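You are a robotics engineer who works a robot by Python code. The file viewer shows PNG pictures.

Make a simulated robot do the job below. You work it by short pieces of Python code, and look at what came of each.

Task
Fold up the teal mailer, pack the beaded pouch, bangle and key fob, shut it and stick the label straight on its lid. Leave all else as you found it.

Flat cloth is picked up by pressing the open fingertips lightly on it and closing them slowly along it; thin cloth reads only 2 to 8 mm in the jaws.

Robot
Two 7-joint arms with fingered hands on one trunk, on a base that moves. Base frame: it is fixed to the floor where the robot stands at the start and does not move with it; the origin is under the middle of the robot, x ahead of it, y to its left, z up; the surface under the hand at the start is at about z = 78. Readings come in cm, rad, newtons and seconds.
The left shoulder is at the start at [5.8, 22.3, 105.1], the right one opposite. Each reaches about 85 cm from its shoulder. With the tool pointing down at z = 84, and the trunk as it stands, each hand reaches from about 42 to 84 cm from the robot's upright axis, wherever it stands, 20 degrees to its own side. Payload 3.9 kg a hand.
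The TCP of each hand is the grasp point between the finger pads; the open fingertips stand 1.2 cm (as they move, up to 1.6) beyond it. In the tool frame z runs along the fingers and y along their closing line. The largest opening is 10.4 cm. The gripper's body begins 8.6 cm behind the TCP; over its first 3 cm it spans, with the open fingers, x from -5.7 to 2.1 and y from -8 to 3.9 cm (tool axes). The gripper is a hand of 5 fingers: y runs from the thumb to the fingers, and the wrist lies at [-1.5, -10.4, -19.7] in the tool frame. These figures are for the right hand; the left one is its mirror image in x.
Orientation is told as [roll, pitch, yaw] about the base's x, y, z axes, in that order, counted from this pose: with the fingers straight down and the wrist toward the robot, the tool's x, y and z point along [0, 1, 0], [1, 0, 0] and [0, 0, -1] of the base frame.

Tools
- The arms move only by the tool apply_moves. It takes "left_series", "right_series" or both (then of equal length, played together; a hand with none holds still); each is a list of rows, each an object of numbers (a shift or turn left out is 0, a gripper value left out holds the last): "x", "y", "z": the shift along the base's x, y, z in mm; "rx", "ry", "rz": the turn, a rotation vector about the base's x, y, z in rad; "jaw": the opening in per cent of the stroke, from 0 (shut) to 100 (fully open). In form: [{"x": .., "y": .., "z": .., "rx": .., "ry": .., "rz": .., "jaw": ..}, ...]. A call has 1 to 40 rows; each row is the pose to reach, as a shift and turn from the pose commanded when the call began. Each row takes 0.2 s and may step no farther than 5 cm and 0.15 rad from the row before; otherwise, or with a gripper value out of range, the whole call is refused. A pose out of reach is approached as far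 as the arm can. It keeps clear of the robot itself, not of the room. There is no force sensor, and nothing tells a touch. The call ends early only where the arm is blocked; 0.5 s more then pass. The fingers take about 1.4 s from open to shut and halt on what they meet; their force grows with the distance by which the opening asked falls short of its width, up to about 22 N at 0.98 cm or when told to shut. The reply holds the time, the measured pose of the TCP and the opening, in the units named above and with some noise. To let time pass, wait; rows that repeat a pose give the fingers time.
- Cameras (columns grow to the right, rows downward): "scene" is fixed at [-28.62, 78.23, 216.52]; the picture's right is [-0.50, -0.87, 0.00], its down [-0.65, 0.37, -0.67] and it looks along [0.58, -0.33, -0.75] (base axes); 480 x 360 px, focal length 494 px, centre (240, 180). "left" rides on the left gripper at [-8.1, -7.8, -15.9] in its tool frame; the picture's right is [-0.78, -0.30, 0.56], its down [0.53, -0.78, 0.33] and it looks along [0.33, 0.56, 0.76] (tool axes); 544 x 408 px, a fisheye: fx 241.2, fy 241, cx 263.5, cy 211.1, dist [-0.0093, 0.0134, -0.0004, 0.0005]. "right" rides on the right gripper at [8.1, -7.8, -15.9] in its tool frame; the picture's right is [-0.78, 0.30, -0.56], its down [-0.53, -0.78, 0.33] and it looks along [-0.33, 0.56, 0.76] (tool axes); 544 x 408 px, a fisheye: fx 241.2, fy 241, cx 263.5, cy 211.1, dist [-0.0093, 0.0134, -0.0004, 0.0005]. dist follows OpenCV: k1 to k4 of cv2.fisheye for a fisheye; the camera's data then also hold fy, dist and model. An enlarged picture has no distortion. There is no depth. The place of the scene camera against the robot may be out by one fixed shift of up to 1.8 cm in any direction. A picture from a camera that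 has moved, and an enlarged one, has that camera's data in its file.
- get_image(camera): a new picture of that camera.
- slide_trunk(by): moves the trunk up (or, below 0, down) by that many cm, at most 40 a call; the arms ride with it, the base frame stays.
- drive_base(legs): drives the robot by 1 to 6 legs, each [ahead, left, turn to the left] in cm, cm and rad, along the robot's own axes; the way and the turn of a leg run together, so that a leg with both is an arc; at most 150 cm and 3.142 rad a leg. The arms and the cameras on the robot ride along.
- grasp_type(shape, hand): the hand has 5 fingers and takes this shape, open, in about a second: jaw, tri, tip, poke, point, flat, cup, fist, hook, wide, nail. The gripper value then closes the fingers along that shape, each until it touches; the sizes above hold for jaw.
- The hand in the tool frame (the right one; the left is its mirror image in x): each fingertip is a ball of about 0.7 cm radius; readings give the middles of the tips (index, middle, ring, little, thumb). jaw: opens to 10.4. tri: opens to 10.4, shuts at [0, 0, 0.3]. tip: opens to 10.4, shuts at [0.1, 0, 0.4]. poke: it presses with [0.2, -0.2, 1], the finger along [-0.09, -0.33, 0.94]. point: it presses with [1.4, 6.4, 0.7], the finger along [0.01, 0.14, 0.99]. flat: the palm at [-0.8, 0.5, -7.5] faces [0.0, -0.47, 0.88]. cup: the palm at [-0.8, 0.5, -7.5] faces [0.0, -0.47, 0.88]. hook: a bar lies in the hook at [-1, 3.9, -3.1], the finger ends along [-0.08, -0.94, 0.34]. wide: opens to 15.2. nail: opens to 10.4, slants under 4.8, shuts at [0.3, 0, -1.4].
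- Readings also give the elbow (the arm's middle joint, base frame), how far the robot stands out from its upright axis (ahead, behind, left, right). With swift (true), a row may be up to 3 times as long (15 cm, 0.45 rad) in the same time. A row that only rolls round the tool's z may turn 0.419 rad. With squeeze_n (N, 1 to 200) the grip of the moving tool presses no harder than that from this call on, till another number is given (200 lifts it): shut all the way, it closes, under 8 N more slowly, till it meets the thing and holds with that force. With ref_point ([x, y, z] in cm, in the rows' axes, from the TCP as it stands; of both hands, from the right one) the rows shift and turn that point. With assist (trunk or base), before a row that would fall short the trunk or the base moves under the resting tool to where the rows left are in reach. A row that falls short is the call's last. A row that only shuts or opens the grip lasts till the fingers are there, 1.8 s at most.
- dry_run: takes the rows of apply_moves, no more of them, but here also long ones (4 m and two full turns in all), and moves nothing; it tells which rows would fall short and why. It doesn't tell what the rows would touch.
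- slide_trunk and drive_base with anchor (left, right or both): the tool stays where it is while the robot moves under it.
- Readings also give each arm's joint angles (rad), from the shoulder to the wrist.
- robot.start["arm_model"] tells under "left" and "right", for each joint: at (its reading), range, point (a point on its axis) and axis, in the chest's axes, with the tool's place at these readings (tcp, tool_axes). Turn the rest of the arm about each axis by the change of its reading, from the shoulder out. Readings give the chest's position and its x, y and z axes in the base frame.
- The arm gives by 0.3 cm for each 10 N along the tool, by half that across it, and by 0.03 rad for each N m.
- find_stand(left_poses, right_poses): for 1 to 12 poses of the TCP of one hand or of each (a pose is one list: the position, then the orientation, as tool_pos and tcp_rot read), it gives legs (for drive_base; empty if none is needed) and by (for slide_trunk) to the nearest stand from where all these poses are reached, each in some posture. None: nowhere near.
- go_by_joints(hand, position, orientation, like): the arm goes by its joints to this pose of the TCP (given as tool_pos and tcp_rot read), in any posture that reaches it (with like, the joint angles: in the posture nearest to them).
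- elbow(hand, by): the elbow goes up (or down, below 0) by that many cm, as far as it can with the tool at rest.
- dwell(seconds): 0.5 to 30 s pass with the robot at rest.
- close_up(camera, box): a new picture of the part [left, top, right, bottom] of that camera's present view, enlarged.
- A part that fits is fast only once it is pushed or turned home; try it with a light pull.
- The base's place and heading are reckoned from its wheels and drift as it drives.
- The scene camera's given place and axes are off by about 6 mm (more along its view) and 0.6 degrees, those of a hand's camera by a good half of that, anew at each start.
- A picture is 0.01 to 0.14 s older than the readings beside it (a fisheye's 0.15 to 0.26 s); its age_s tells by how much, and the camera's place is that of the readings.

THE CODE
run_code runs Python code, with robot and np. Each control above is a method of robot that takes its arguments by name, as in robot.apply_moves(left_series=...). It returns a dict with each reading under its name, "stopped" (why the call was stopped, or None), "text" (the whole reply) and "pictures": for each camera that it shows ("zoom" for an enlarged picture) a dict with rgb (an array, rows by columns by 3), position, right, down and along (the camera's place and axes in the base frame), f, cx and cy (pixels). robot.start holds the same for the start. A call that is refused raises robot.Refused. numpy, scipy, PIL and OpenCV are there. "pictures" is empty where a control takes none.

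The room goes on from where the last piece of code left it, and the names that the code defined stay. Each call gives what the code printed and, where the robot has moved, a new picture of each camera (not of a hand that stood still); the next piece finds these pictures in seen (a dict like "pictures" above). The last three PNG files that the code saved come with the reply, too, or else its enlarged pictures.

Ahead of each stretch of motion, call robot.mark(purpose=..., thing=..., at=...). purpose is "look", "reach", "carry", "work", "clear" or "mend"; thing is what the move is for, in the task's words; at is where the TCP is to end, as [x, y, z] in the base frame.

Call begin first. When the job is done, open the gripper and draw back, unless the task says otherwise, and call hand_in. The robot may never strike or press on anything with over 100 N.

Request:
begin()

```text
The code runs in /workdir/runs/start0.
time_s: 0.0
left_tool_pos: [35.93, 46.72, 90.14]
left_tcp_rot: [-0.001, 0.001, 0.001]
left_opening: 10.38
left_shape: jaw
left_fingertips: [[-0.64, 5.79, 0.3], [1.03, 5.88, 0.38], [2.82, 6.0, -0.01], [4.2, 5.72, -1.9], [-0.07, -5.87, 0.15]]
left_joint angles: [-0.065, 1.025, 0.871, 2.178, 1.246, -1.696, 0.162]
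left_elbow: [3.68, 51.02, 89.49]
right_tool_pos: [57.98, 0.15, 99.99]
right_tcp_rot: [-0.002, 0.001, -0.001]
right_opening: 10.36
right_shape: jaw
right_fingertips: [[0.54, 5.85, 0.3], [-1.06, 5.9, 0.47], [-2.78, 5.92, -0.02], [-4.25, 5.68, -1.91], [0.08, -5.87, 0.22]]
right_joint angles: [1.728, 0.187, -1.072, 1.501, 0.881, -1.81, 1.059]
right_elbow: [38.36, -26.7, 105.82]
trunk travel left (down, up): [-17.5, 21.6]
robot x, y, heading: [-0.06, -0.04, 0.006]
stands out: [65.6, 42.4, 58.2, 33.8]
chest position: [2.03, 0.17, 105.64]
chest axes: [[0.9858, -0.0003, -0.1678], [0.0, 1.0, -0.002], [0.1678, 0.002, 0.9858]]
at 0 s; pictures: scene, right, left
```

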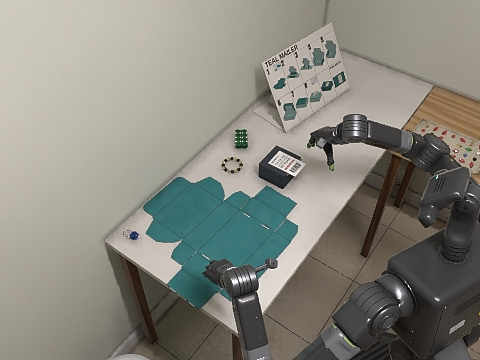

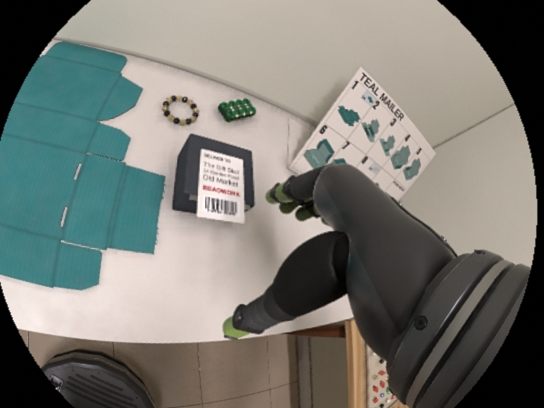

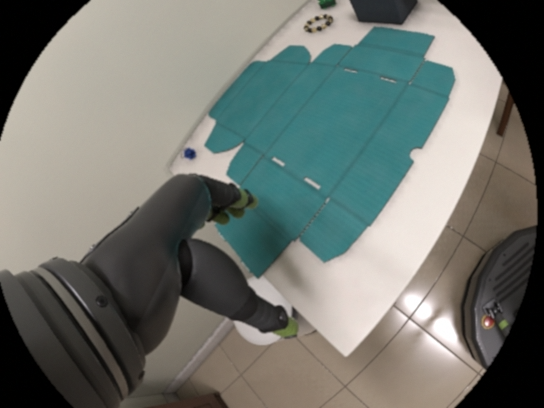

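```python
from PIL import Image
import json
print(robot.start.keys())
for k,v in robot.start['pictures'].items():
    print(k, {a:(b if a!='rgb' else b.shape) for a,b in v.items()})
print(robot.start['arm_model'])
r=robot.close_up(camera='scene', box=[255,15,355,140]); Image.fromarray(r['pictures']['zoom']['rgb']).save('a.png')
print({a:(b if a!='rgb' else b.shape) for a,b in r['pictures']['zoom'].items()})
r=robot.close_up(camera='scene', box=[110,150,310,320]); Image.fromarray(r['pictures']['zoom']['rgb']).save('b.png')
r=robot.close_up(camera='right', box=[280,55,445,210]); Image.fromarray(r['pictures']['zoom']['rgb']).save('c.png')
```

```text
dict_keys(['stopped', 'text', 'time_s', 'left_tool_pos', 'left_tcp_rot', 'left_opening', 'left_shape', 'left_fingertips', 'left_joint angles', 'left_elbow', 'right_tool_pos', 'right_tcp_rot', 'right_opening', 'right_shape', 'right_fingertips', 'right_joint angles', 'right_elbow', 'trunk travel left (down, up)', 'robot x, y, heading', 'stands out', 'chest position', 'chest axes', 'pictures', 'arm_model'])
scene {'position': array([-28.62,  78.23, 216.52]), 'right': array([-0.4973, -0.8676,  0.    ]), 'down': array([-0.6469,  0.3709, -0.6663]), 'along': array([ 0.5781, -0.3314, -0.7457]), 'f': 494.5, 'cx': 240.0, 'cy': 180.0, 'age_s': 0.051, 'rgb': (360, 480, 3)}
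right {'position': array([ 50.25,   8.27, 116.01]), 'right': array([ 0.2978, -0.7755,  0.5567]), 'down': array([-0.7775, -0.5354, -0.3299]), 'along': array([ 0.5539, -0.3346, -0.7623]), 'f': 241.2, 'cx': 263.5, 'cy': 211.1, 'fy': 241.0, 'dist': array([-0.0093,  0.0134, -0.0004,  0.0005]), 'model': 'fisheye', 'age_s': 0.213, 'rgb': (408, 544, 3)}
left {'position': array([ 28.32,  38.72, 106.01]), 'right': array([-0.2967, -0.7775, -0.5544]), 'down': array([-0.7781,  0.5334, -0.3317]), 'along': array([ 0.5536,  0.333 , -0.7633]), 'f': 241.2, 'cx': 263.5, 'cy': 211.1, 'fy': 241.0, 'dist': array([-0.0093,  0.0134, -0.0004,  0.0005]), 'model': 'fisheye', 'age_s': 0.237, 'rgb': (408, 544, 3)}
{'left': {'at': [-0.0651, 1.02503, 0.87074, 2.17747, 1.24529, -1.69576, 0.16284], 'range': [[-1.15192, 2.96706], [-0.40143, 2.56563], [-2.56563, 2.56563], [0.03491, 2.51327], [-2.86234, 2.86234], [-2.00713, 2.00713], [-3.00197, 3.00197]], 'point': [[3.85, 15.14, 0.08], [3.85, 22.09, 0.09], [3.52, 30.5, -4.99], [4.12, 50.92, -15.6], [10.47, 51.2, -8.04], [22.43, 47.86, 8.35], [26.43, 47.87, 4.58]], 'axis': [[0.0003, -1.0, -0.002], [0.998, 0.0005, -0.0637], [0.0334, -0.8557, 0.5164], [0.7282, -0.333, -0.599], [-0.5814, 0.1626, -0.7972], [-0.111, -0.9865, -0.1202], [-0.7273, -0.0018, 0.6863]], 'slides': [False, False, False, False, False, False, False], 'tcp': [36.03, 46.41, -9.34], 'tool_axes': [[-0.0002, 1.0, 0.0024], [0.9858, -0.0002, 0.1678], [0.1678, 0.0024, -0.9858]]}, 'right': {'at': [1.72718, 0.18745, -1.07128, 1.50063, 0.88209, -1.80938, 1.06011], 'range': [[-1.15192, 2.96706], [-0.40143, 2.56563], [-2.56563, 2.56563], [0.03491, 2.51327], [-2.86234, 2.86234], [-2.00713, 2.00713], [-3.00197, 3.00197]], 'point': [[3.86, -15.56, 0.01], [3.86, -22.52, 0.0], [13.4, -24.35, 1.51], [35.82,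 -26.9, 6.04], [39.23, -19.2, 11.22], [42.4, -1.8, 21.7], [46.4, -1.79, 17.93]], 'axis': [[0.0003, -1.0, -0.002], [0.157, 0.002, -0.9876], [0.9703, -0.1864, 0.1539], [-0.2259, -0.4723, 0.852], [0.1539, 0.8463, 0.5099], [0.5991, -0.4903, 0.633], [0.7271, 0.0022, -0.6865]], 'slides': [False, False, False, False, False, False, False], 'tcp': [56.0, -0.24, 4.01], 'tool_axes': [[-0.0003, 1.0, 0.0029], [0.9859, -0.0001, 0.1676], [0.1676, 0.0029, -0.9859]]}}
{'position': array([-28.62,  78.23, 216.52]), 'right': array([-0.4973, -0.8676,  0.    ]), 'down': array([-0.6469,  0.3709, -0.6663]), 'along': array([ 0.5781, -0.3314, -0.7457]), 'f': 1424.3, 'cx': 52.8, 'cy': 475.2, 'age_s': 0.051, 'rgb': (360, 480, 3)}
at 0 s; pictures: a.png, b.png, c.png
```

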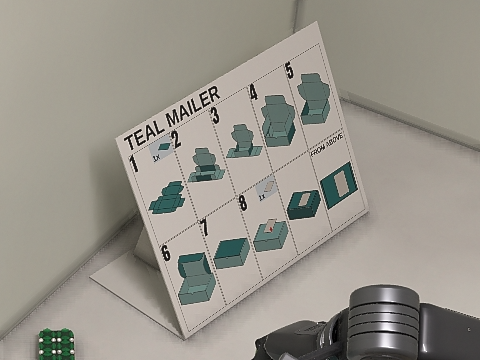

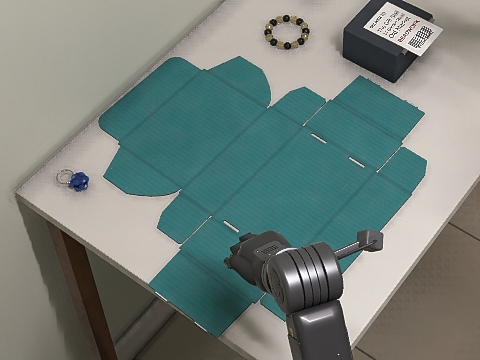

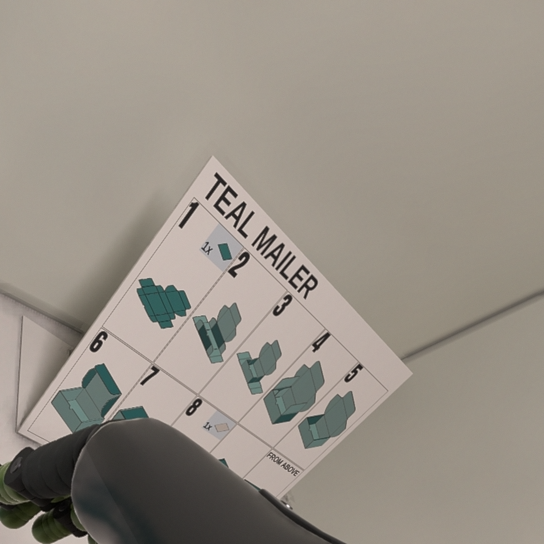

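```python
def zoom(cam, box, fn=None, up=2):
    r=robot.close_up(camera=cam, box=box); p=r['pictures']['zoom']
    if fn:
        im=Image.fromarray(p['rgb']); im=im.resize((im.width*up,im.height*up),Image.LANCZOS); im.save(fn)
    return p
zoom('scene',[270,48,330,93],'a.png')
zoom('scene',[275,80,335,125],'b.png')
zoom('scene',[300,32,360,100],'c.png')
```

```text
at 0 s; pictures: a.png, b.png, c.png
```

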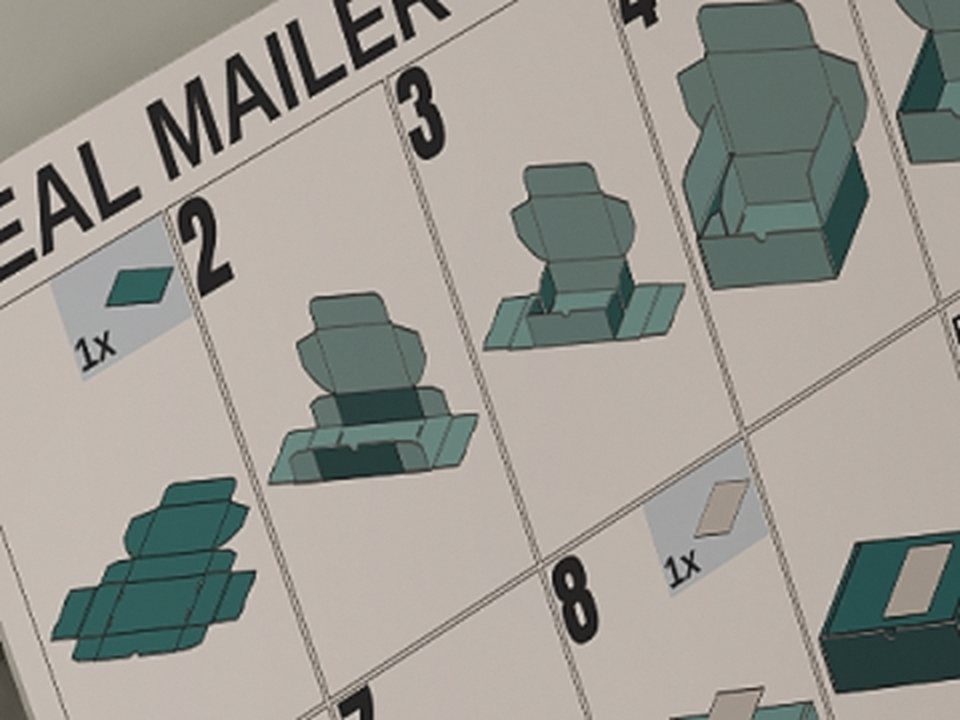

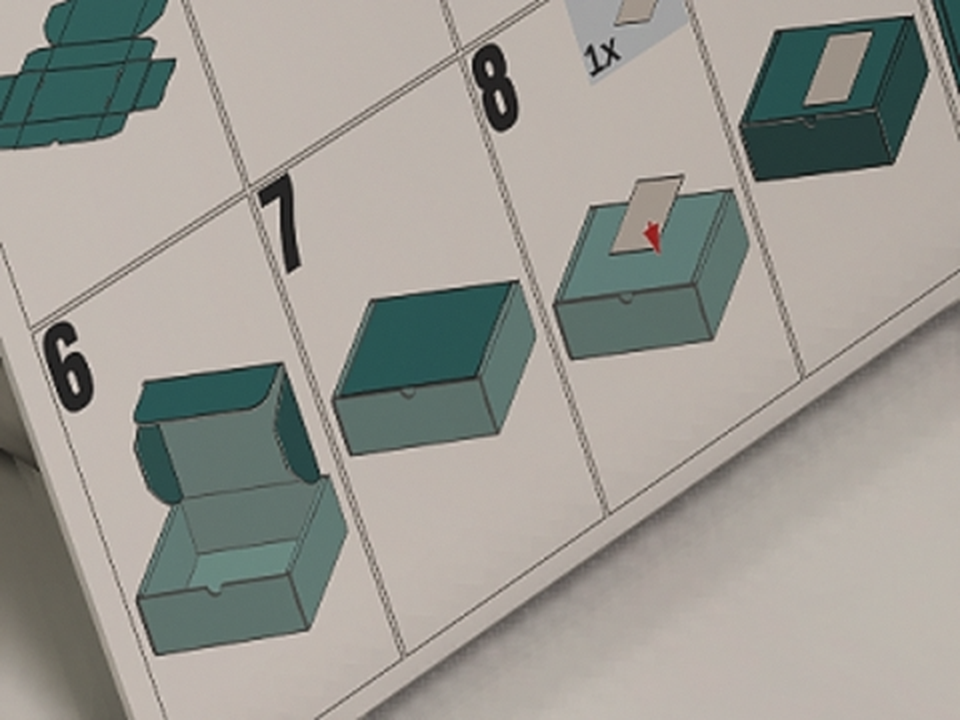

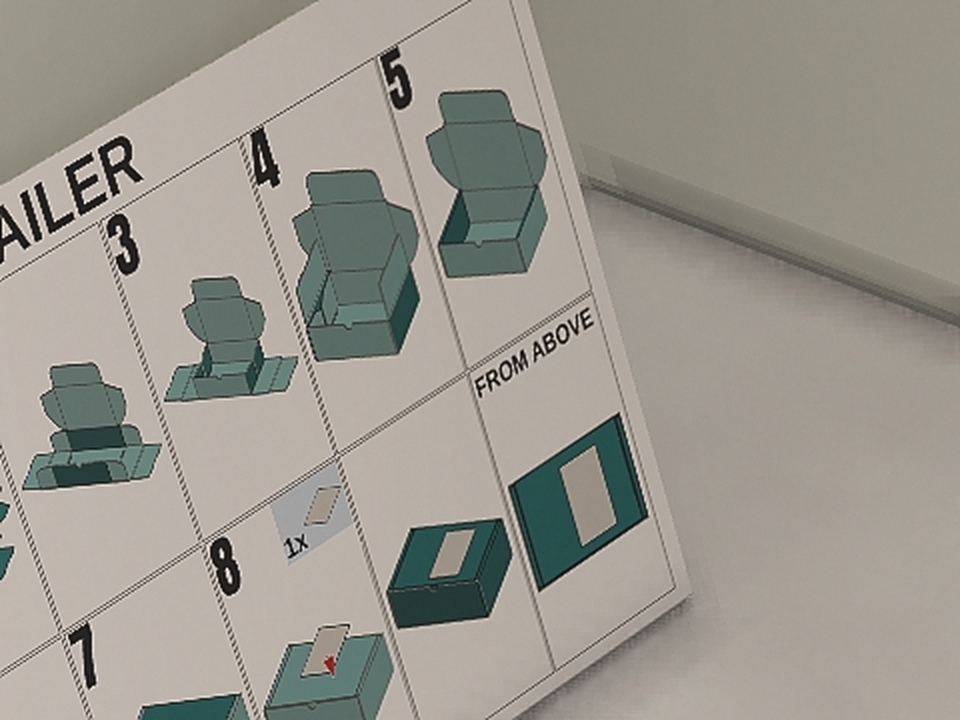

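```python
zoom('right',[325,95,395,150],'a.png')
zoom('right',[370,125,430,185],'b.png')
zoom('right',[295,130,375,190],'c.png')
```

```text
at 0 s; pictures: a.png, b.png, c.png
```

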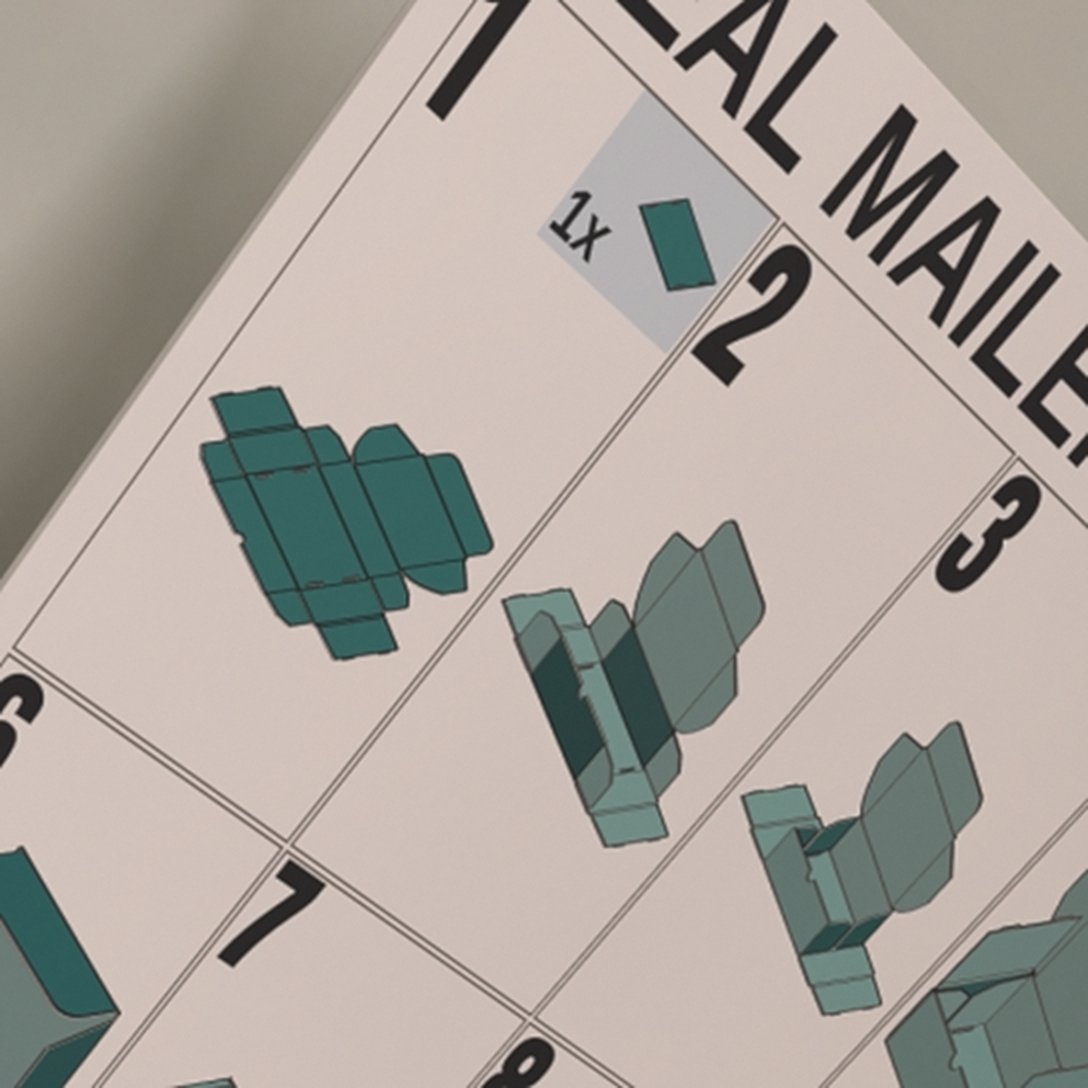

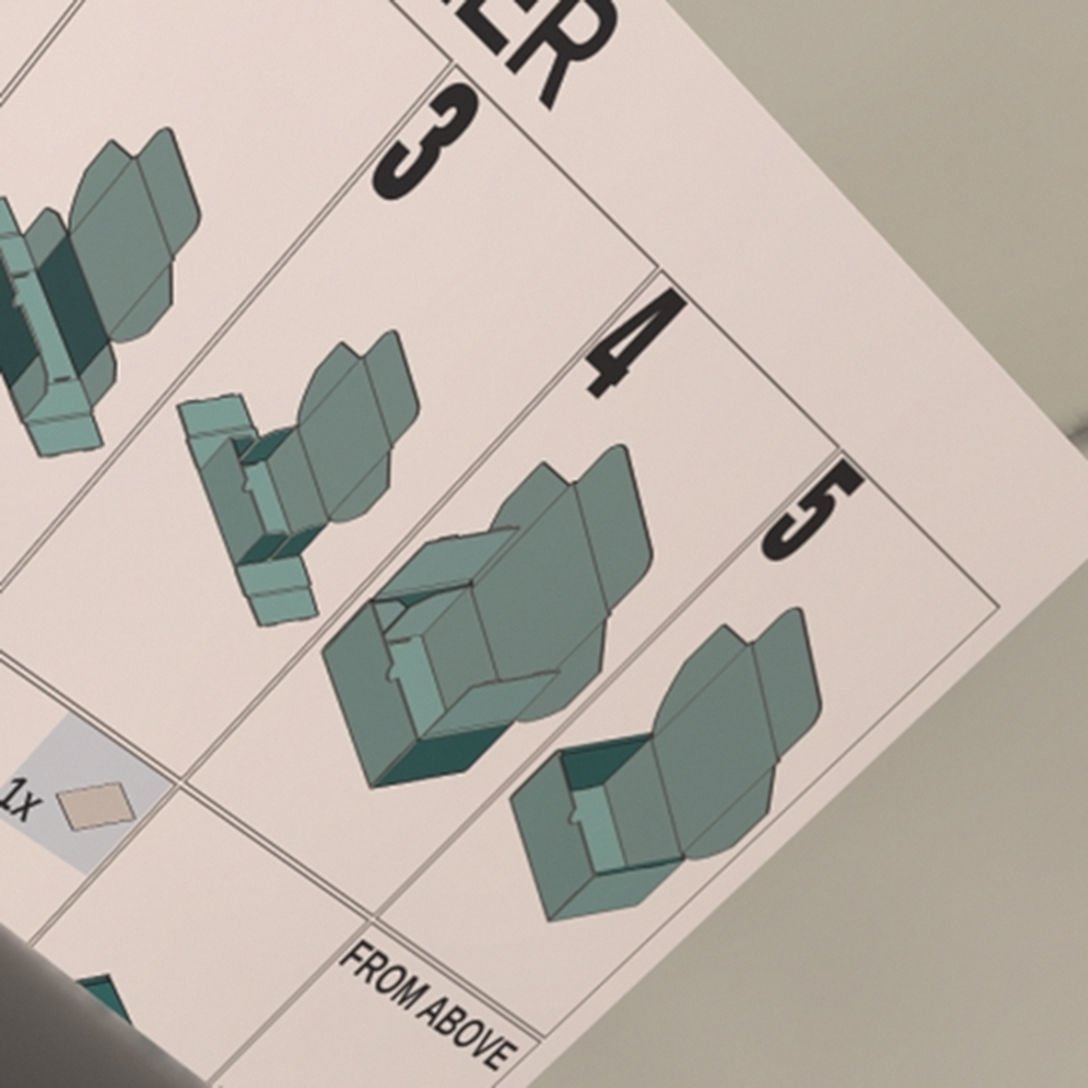

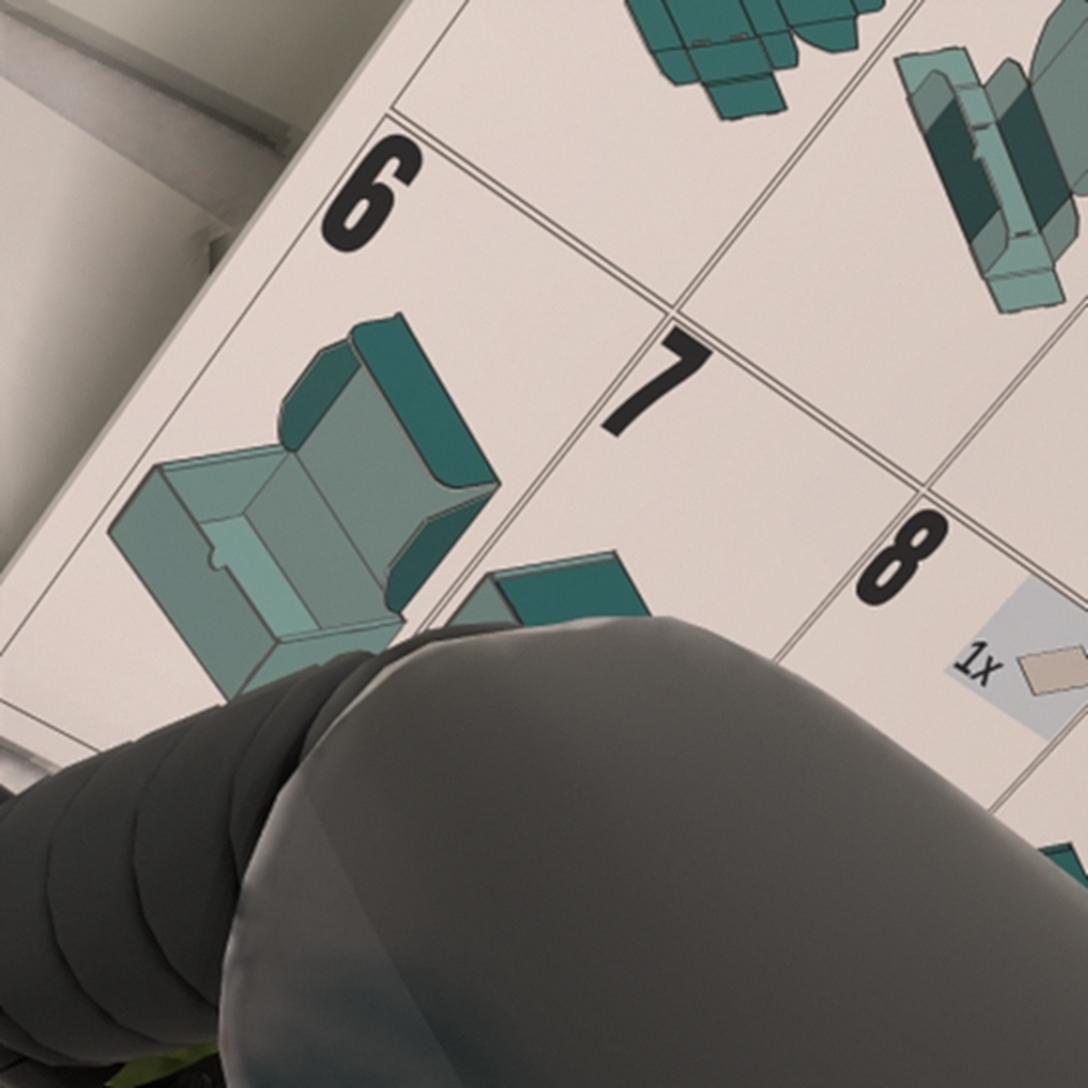

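```python
import cv2
from PIL import ImageDraw
from scipy.spatial.transform import Rotation as Rot
def proj(p,P):
    P=np.asarray(P,float); d=P-np.asarray(p['position'])
    x=d@np.asarray(p['right']); y=d@np.asarray(p['down']); z=d@np.asarray(p['along'])
    if p.get('model')=='fisheye':
        r=np.hypot(x,y); th=np.arctan2(r,z); k=p['dist']
        td=th*(1+k[0]*th**2+k[1]*th**4+k[2]*th**6+k[3]*th**8)
        s=td/np.maximum(r,1e-9)
        return np.stack([p['cx']+p['f']*x*s,p['cy']+p['fy']*y*s],-1)
    z=np.where(z>1e-3,z,1e-3)
    return np.stack([p['cx']+p['f']*x/z,p['cy']+p.get('fy',p['f'])*y/z],-1)
def ray(p,u,v):
    a=(u-p['cx'])/p['f']; b=(v-p['cy'])/p.get('fy',p['f'])
    if p.get('model')=='fisheye':
        td=np.hypot(a,b); th=td; k=p['dist']
        for _ in range(20): th=td/(1+k[0]*th**2+k[1]*th**4+k[2]*th**6+k[3]*th**8)
        s=np.sin(th)/max(td,1e-9); d=a*s*p['right']+b*s*p['down']+np.cos(th)*p['along']
    else: d=a*p['right']+b*p['down']+p['along']
    return d/np.linalg.norm(d)
def onz(p,u,v,z=78):
    d=ray(p,u,v); o=np.asarray(p['position']); return o+d*(z-o[2])/d[2]
def tri(obs):
    A=np.zeros((3,3)); b=np.zeros(3)
    for p,u,v in obs:
        d=ray(p,u,v); M=np.eye(3)-np.outer(d,d); A+=M; b+=M@p['position']
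    X=np.linalg.solve(A,b)
    return X,[float(np.linalg.norm(np.cross(X-p['position'],ray(p,u,v)))) for p,u,v in obs]
def ortho(ps,x0,x1,y0,y1,z=78,s=15,grid=5,fn=None):
    if isinstance(ps,dict): ps=[ps]
    W=int((y1-y0)*s); H=int((x1-x0)*s)
    U,V=np.meshgrid(np.arange(W),np.arange(H))
    P=np.stack([x1-V/s,y1-U/s,np.full(U.shape,z,float)],-1)
    out=np.zeros((H,W,3),np.uint8)
    for p in ps:
        q=proj(p,P).astype(np.float32); h,w=p['rgb'].shape[:2]
        im=cv2.remap(p['rgb'],q[...,0],q[...,1],cv2.INTER_CUBIC)
        m=(q[...,0]>1)&(q[...,0]<w-2)&(q[...,1]>1)&(q[...,1]<h-2)
        out[m]=im[m]
    im=Image.fromarray(out); d=ImageDraw.Draw(im,'RGBA')
    if grid:
        for x in np.arange(np.ceil(x0/grid)*grid,x1,grid):
            v=(x1-x)*s; d.line([0,v,W,v],fill=(255,255,0,70)); d.text((2,v),f'{x:g}',fill=(255,0,0,255))
        for y in np.arange(np.ceil(y0/grid)*grid,y1,grid):
            u=(y1-y)*s; d.line([u,0,u,H],fill=(255,255,0,70)); d.text((u+2,2),f'{y:g}',fill=(255,0,0,255))
    if fn: im.save(fn)
    return im
S0=robot.start['pictures']
def tiles(cam,boxes): return [zoom(cam,b) for b in boxes]
sc_t=tiles('scene',[[x,y,x+100,y+75] for x in (100,180,240) for y in (115,180,245)])
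ortho([S0['scene']]+sc_t,25,95,-10,70,fn='a.png',s=13)
l_t=tiles('left',[[x,y,x+130,y+130] for x in (160,260,360) for y in (0,90,180)])
ortho([S0['left']]+l_t,25,95,-10,70,fn='b.png',s=13)
r_t=tiles('right',[[x,y,x+130,y+130] for x in (10,100,180) for y in (30,110,190)])
ortho([S0['right']]+r_t,25,95,-10,70,fn='c.png',s=13)
```

```text
at 0 s; pictures: a.png, b.png, c.png
```

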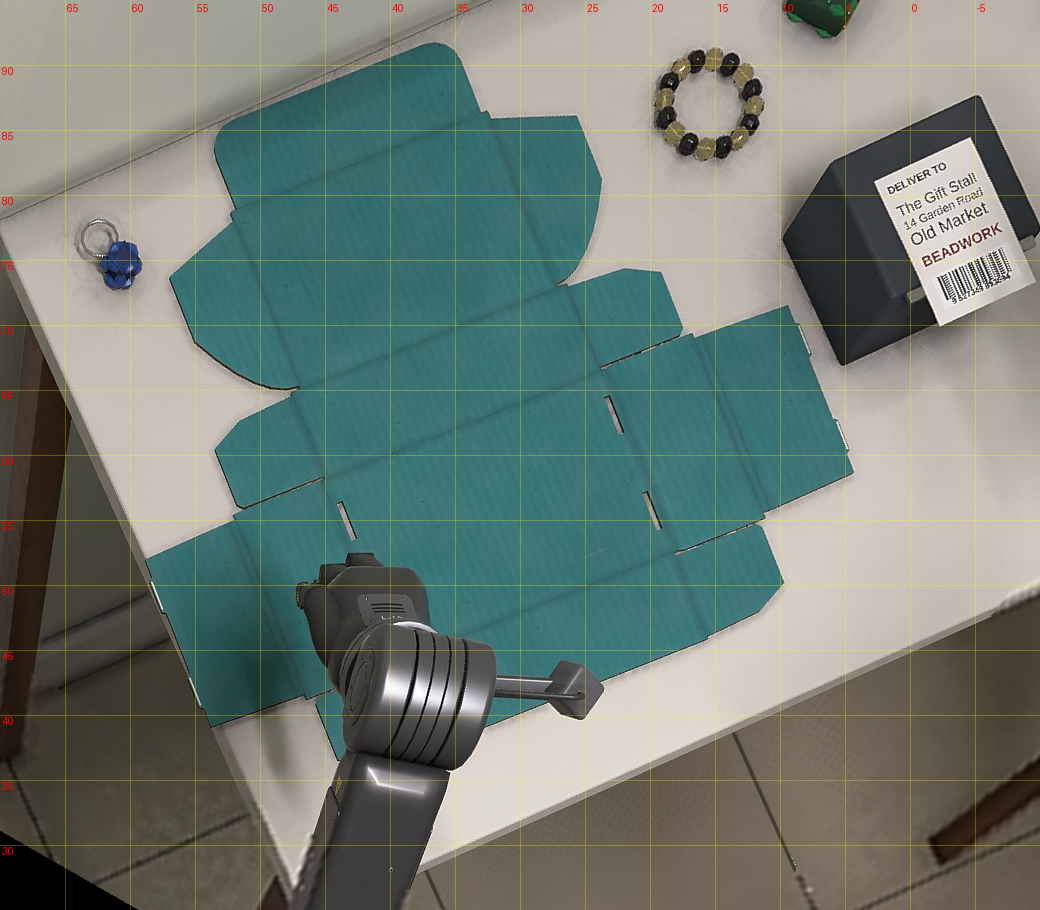

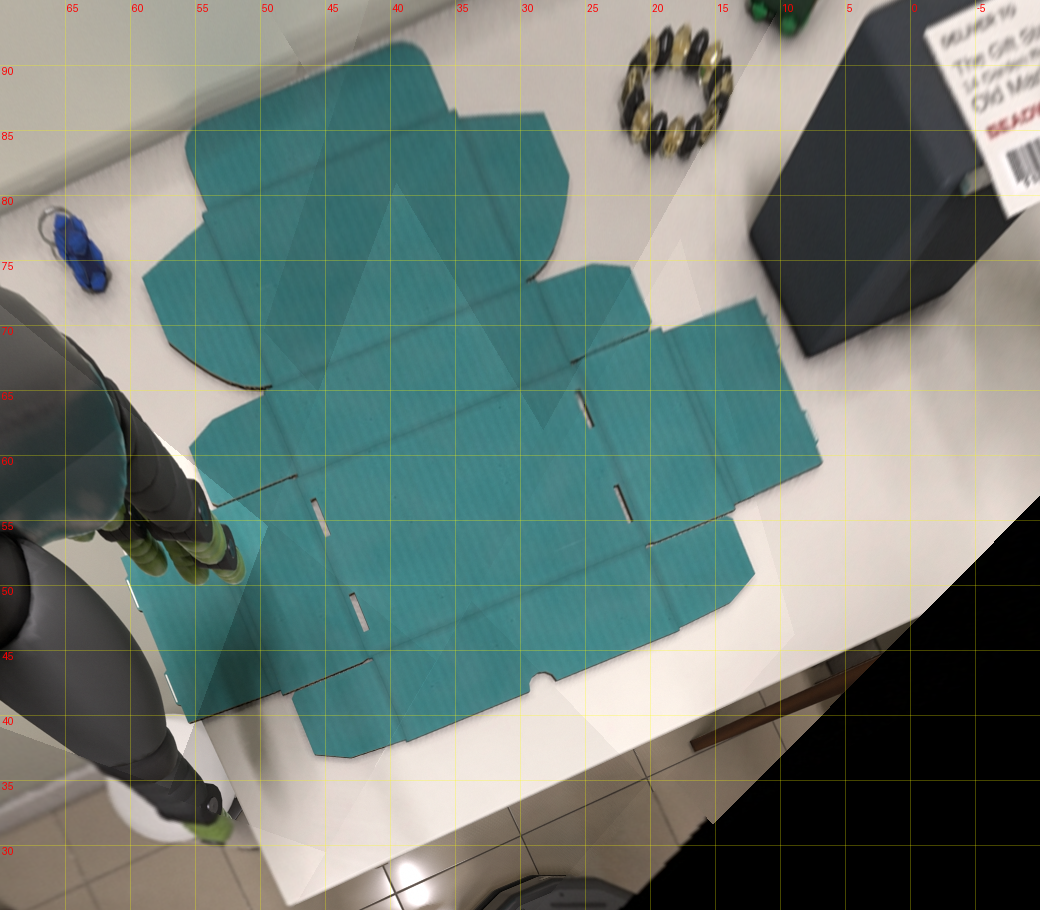

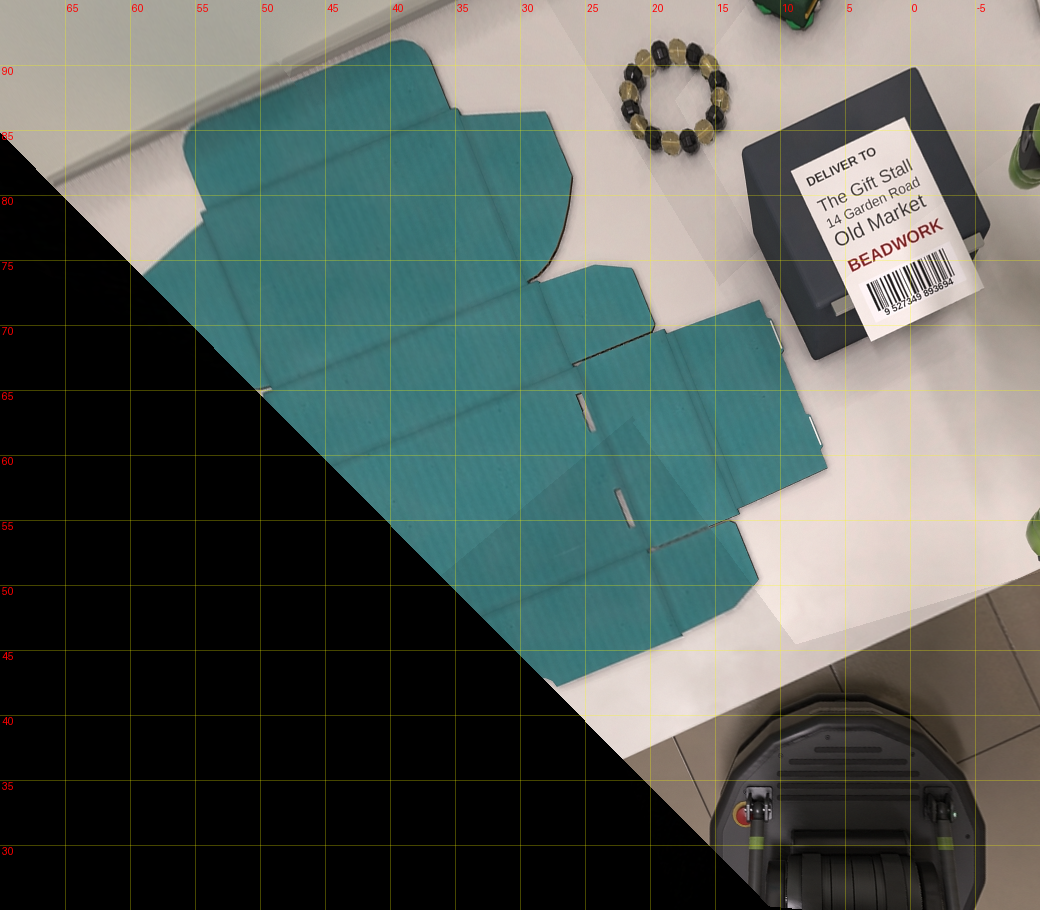

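```python
class Fr:
    def __init__(s,x,y,a,z=78.0): s.o=np.array([x,y,z]); s.a=a; s.R=Rot.from_euler('z',a).as_matrix()
    def w(s,p): return np.asarray(p,float)@s.R.T+s.o
    def l(s,p): return (np.asarray(p,float)-s.o)@s.R
B=Fr(55.7,33.7,np.radians(22.2))
def orthoB(ps,x0,x1,y0,y1,z=0,s=15,grid=5,fn=None,F=None):
    F=F or B
    if isinstance(ps,dict): ps=[ps]
    W=int((y1-y0)*s); H=int((x1-x0)*s)
    U,V=np.meshgrid(np.arange(W),np.arange(H))
    P=F.w(np.stack([x1-V/s,y1-U/s,np.full(U.shape,z,float)],-1))
    out=np.zeros((H,W,3),np.uint8)
    for p in ps:
        q=proj(p,P).astype(np.float32); h,w=p['rgb'].shape[:2]
        im=cv2.remap(p['rgb'],q[...,0],q[...,1],cv2.INTER_CUBIC)
        m=(q[...,0]>1)&(q[...,0]<w-2)&(q[...,1]>1)&(q[...,1]<h-2)
        out[m]=im[m]
    im=Image.fromarray(out); d=ImageDraw.Draw(im,'RGBA')
    if grid:
        for x in np.arange(np.ceil(x0/grid)*grid,x1,grid):
            v=(x1-x)*s; d.line([0,v,W,v],fill=(255,255,0,60)); d.text((2,v),f'{x:g}',fill=(255,0,0,255))
        for y in np.arange(np.ceil(y0/grid)*grid,y1,grid):
            u=(y1-y)*s; d.line([u,0,u,H],fill=(255,255,0,60)); d.text((u+2,2),f'{y:g}',fill=(255,0,0,255))
    if fn: im.save(fn)
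    return im
orthoB([S0['left']]+l_t,-25,42,-35,35,fn='a.png',s=20)
orthoB([S0['right']]+r_t,-25,50,-50,20,fn='b.png',s=20)
r2=tiles('right',[[50,150,110,210],[50,200,110,260],[100,160,180,260]])
orthoB([S0['right']]+r_t+r2,-16,16,-29,-5,fn='c.png',s=40,grid=2)
```

```text
at 0 s; pictures: a.png, b.png, c.png
```

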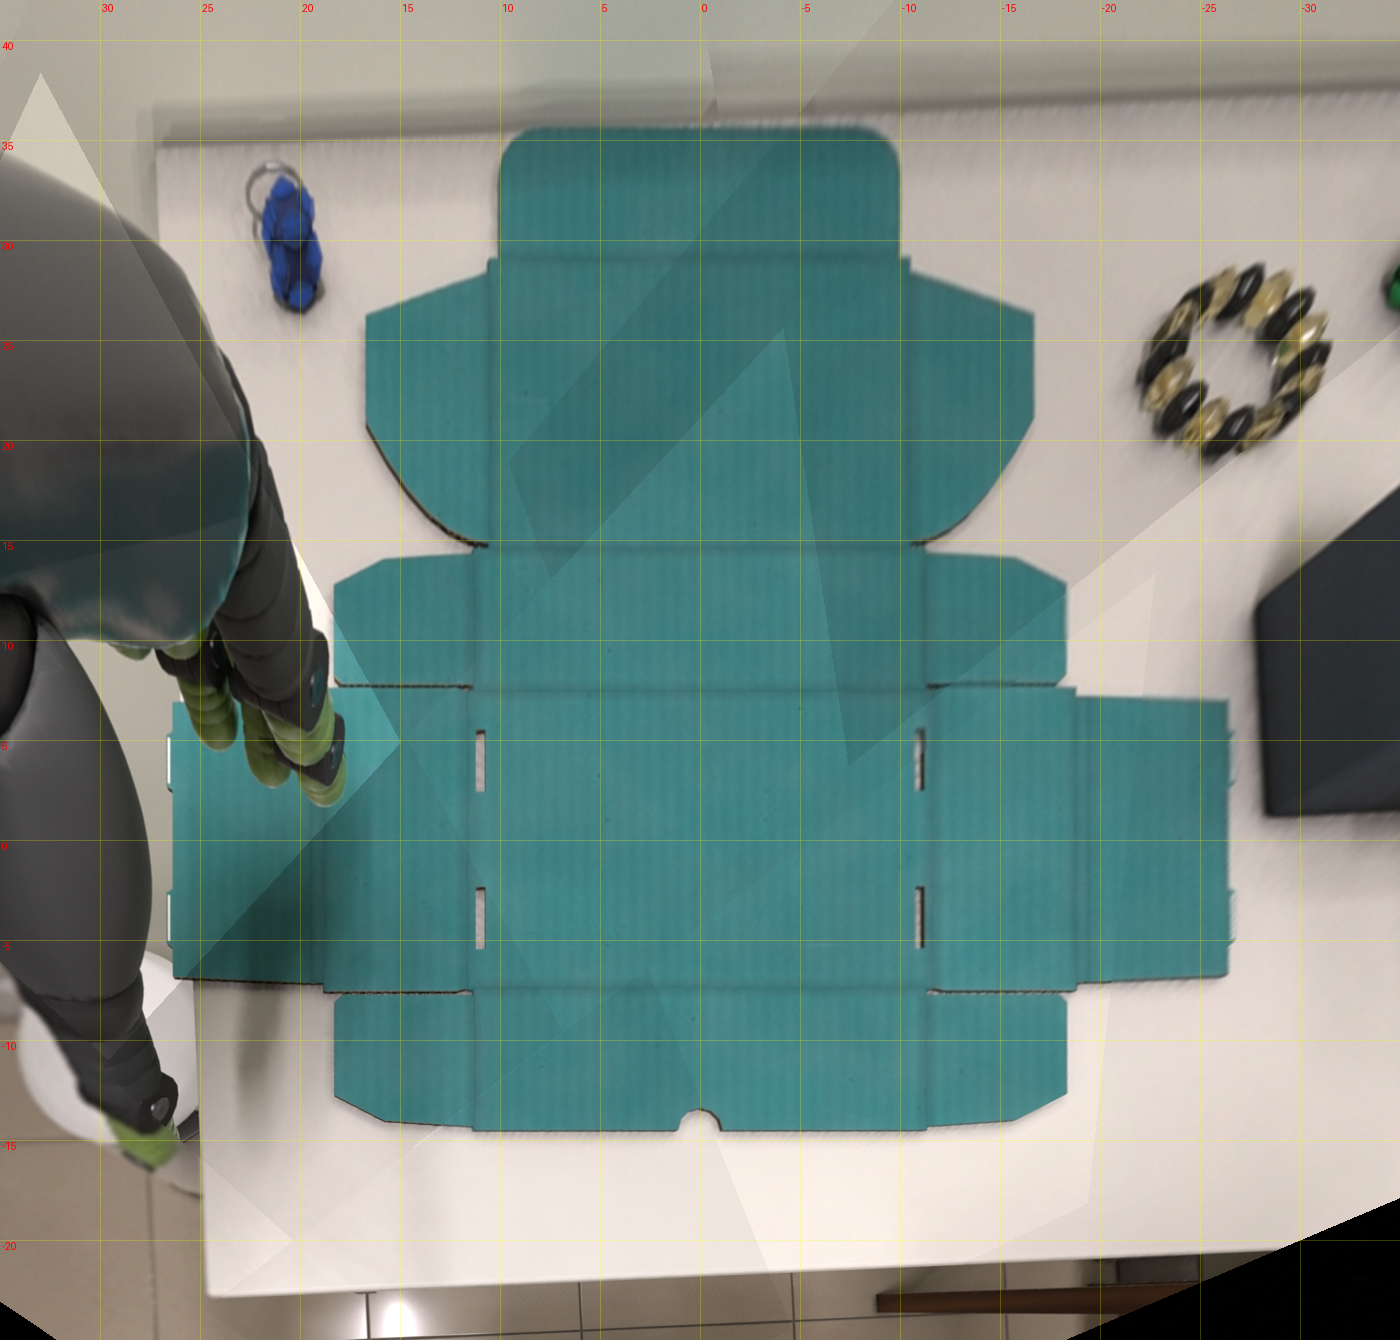

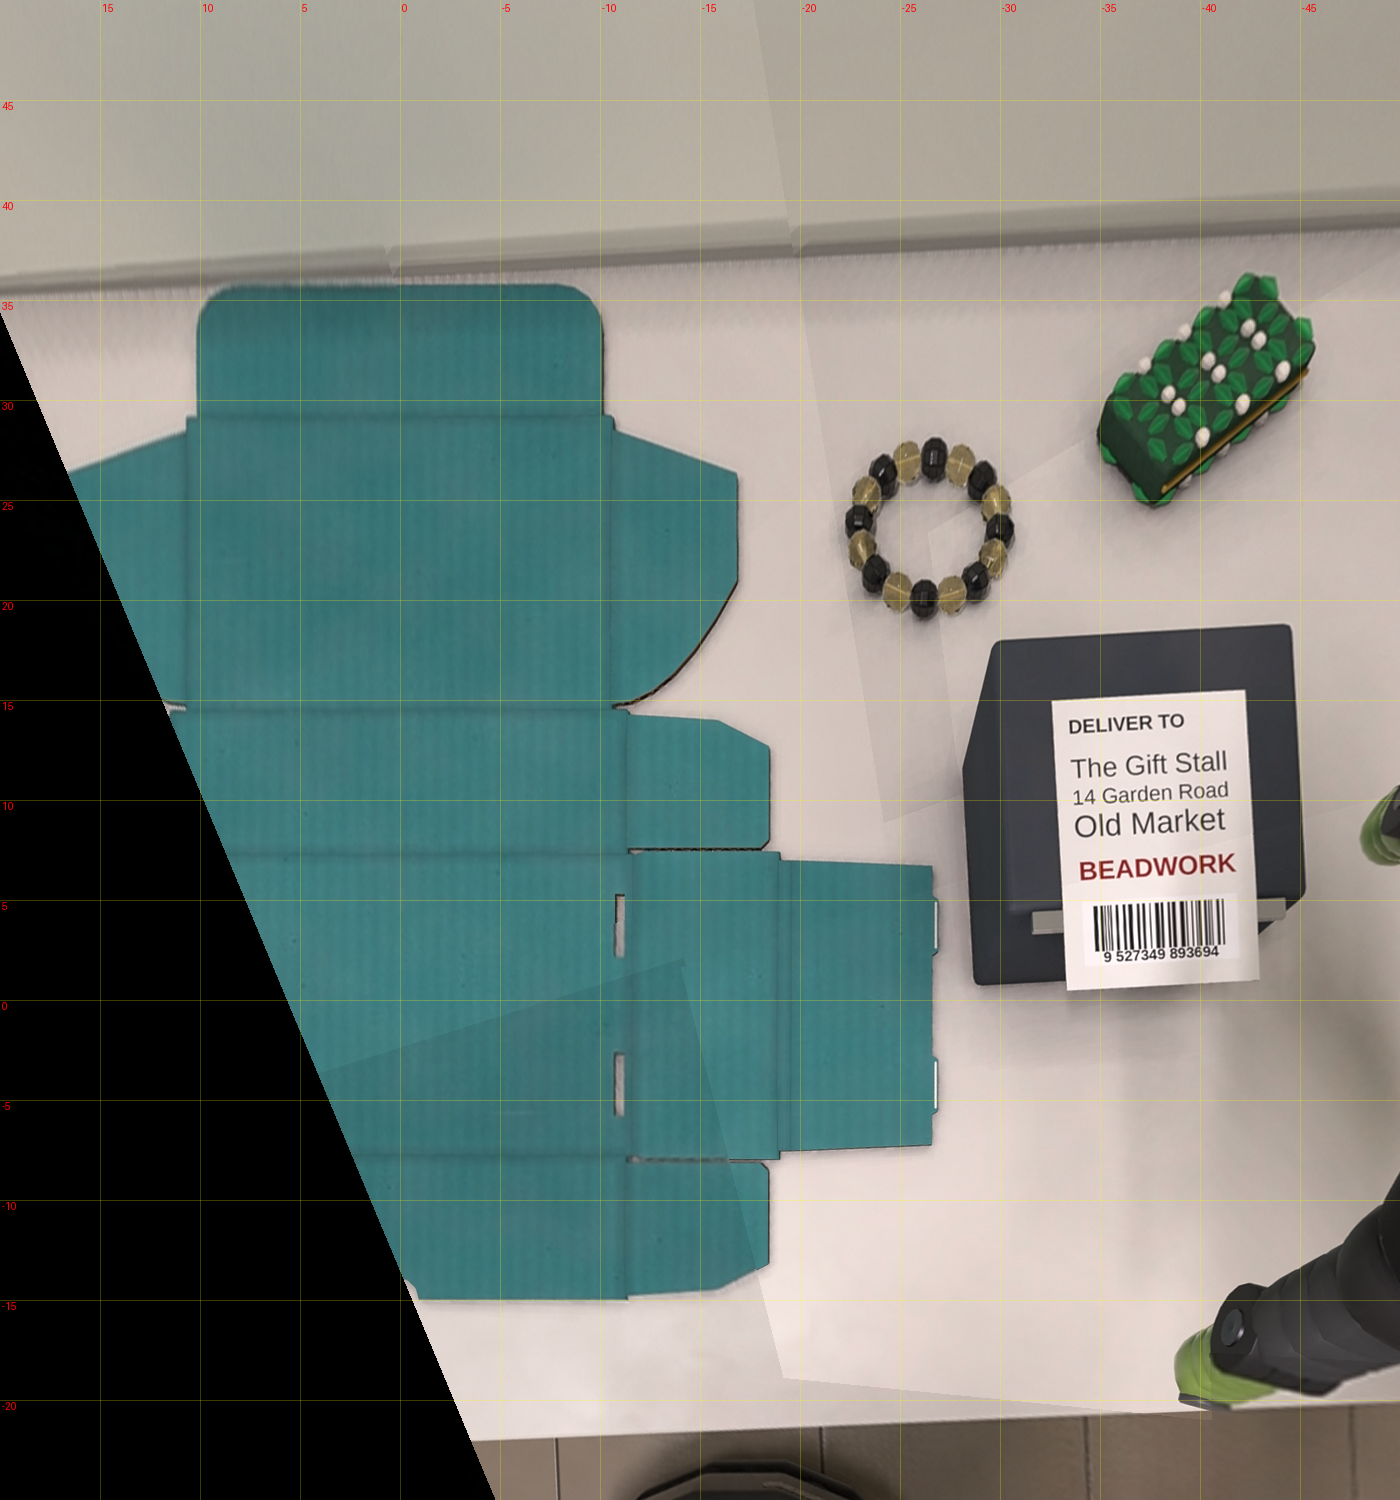

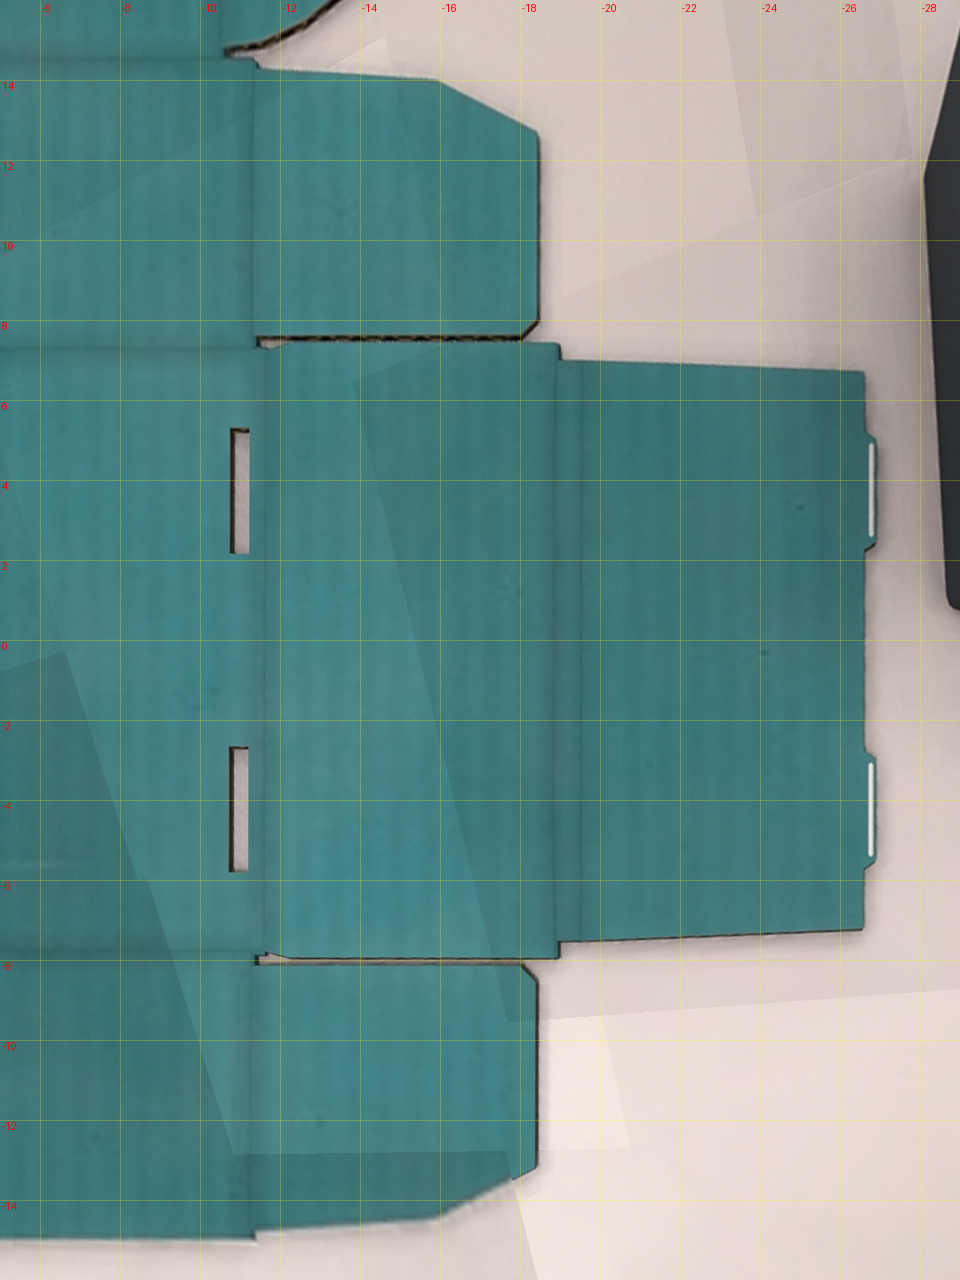

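```python
zoom('right',[215,295,265,345],'a.png')
zoom('right',[260,170,325,230],'b.png')
zoom('left',[385,130,435,180],'c.png')
```

```text
at 0 s; pictures: a.png, b.png, c.png
```

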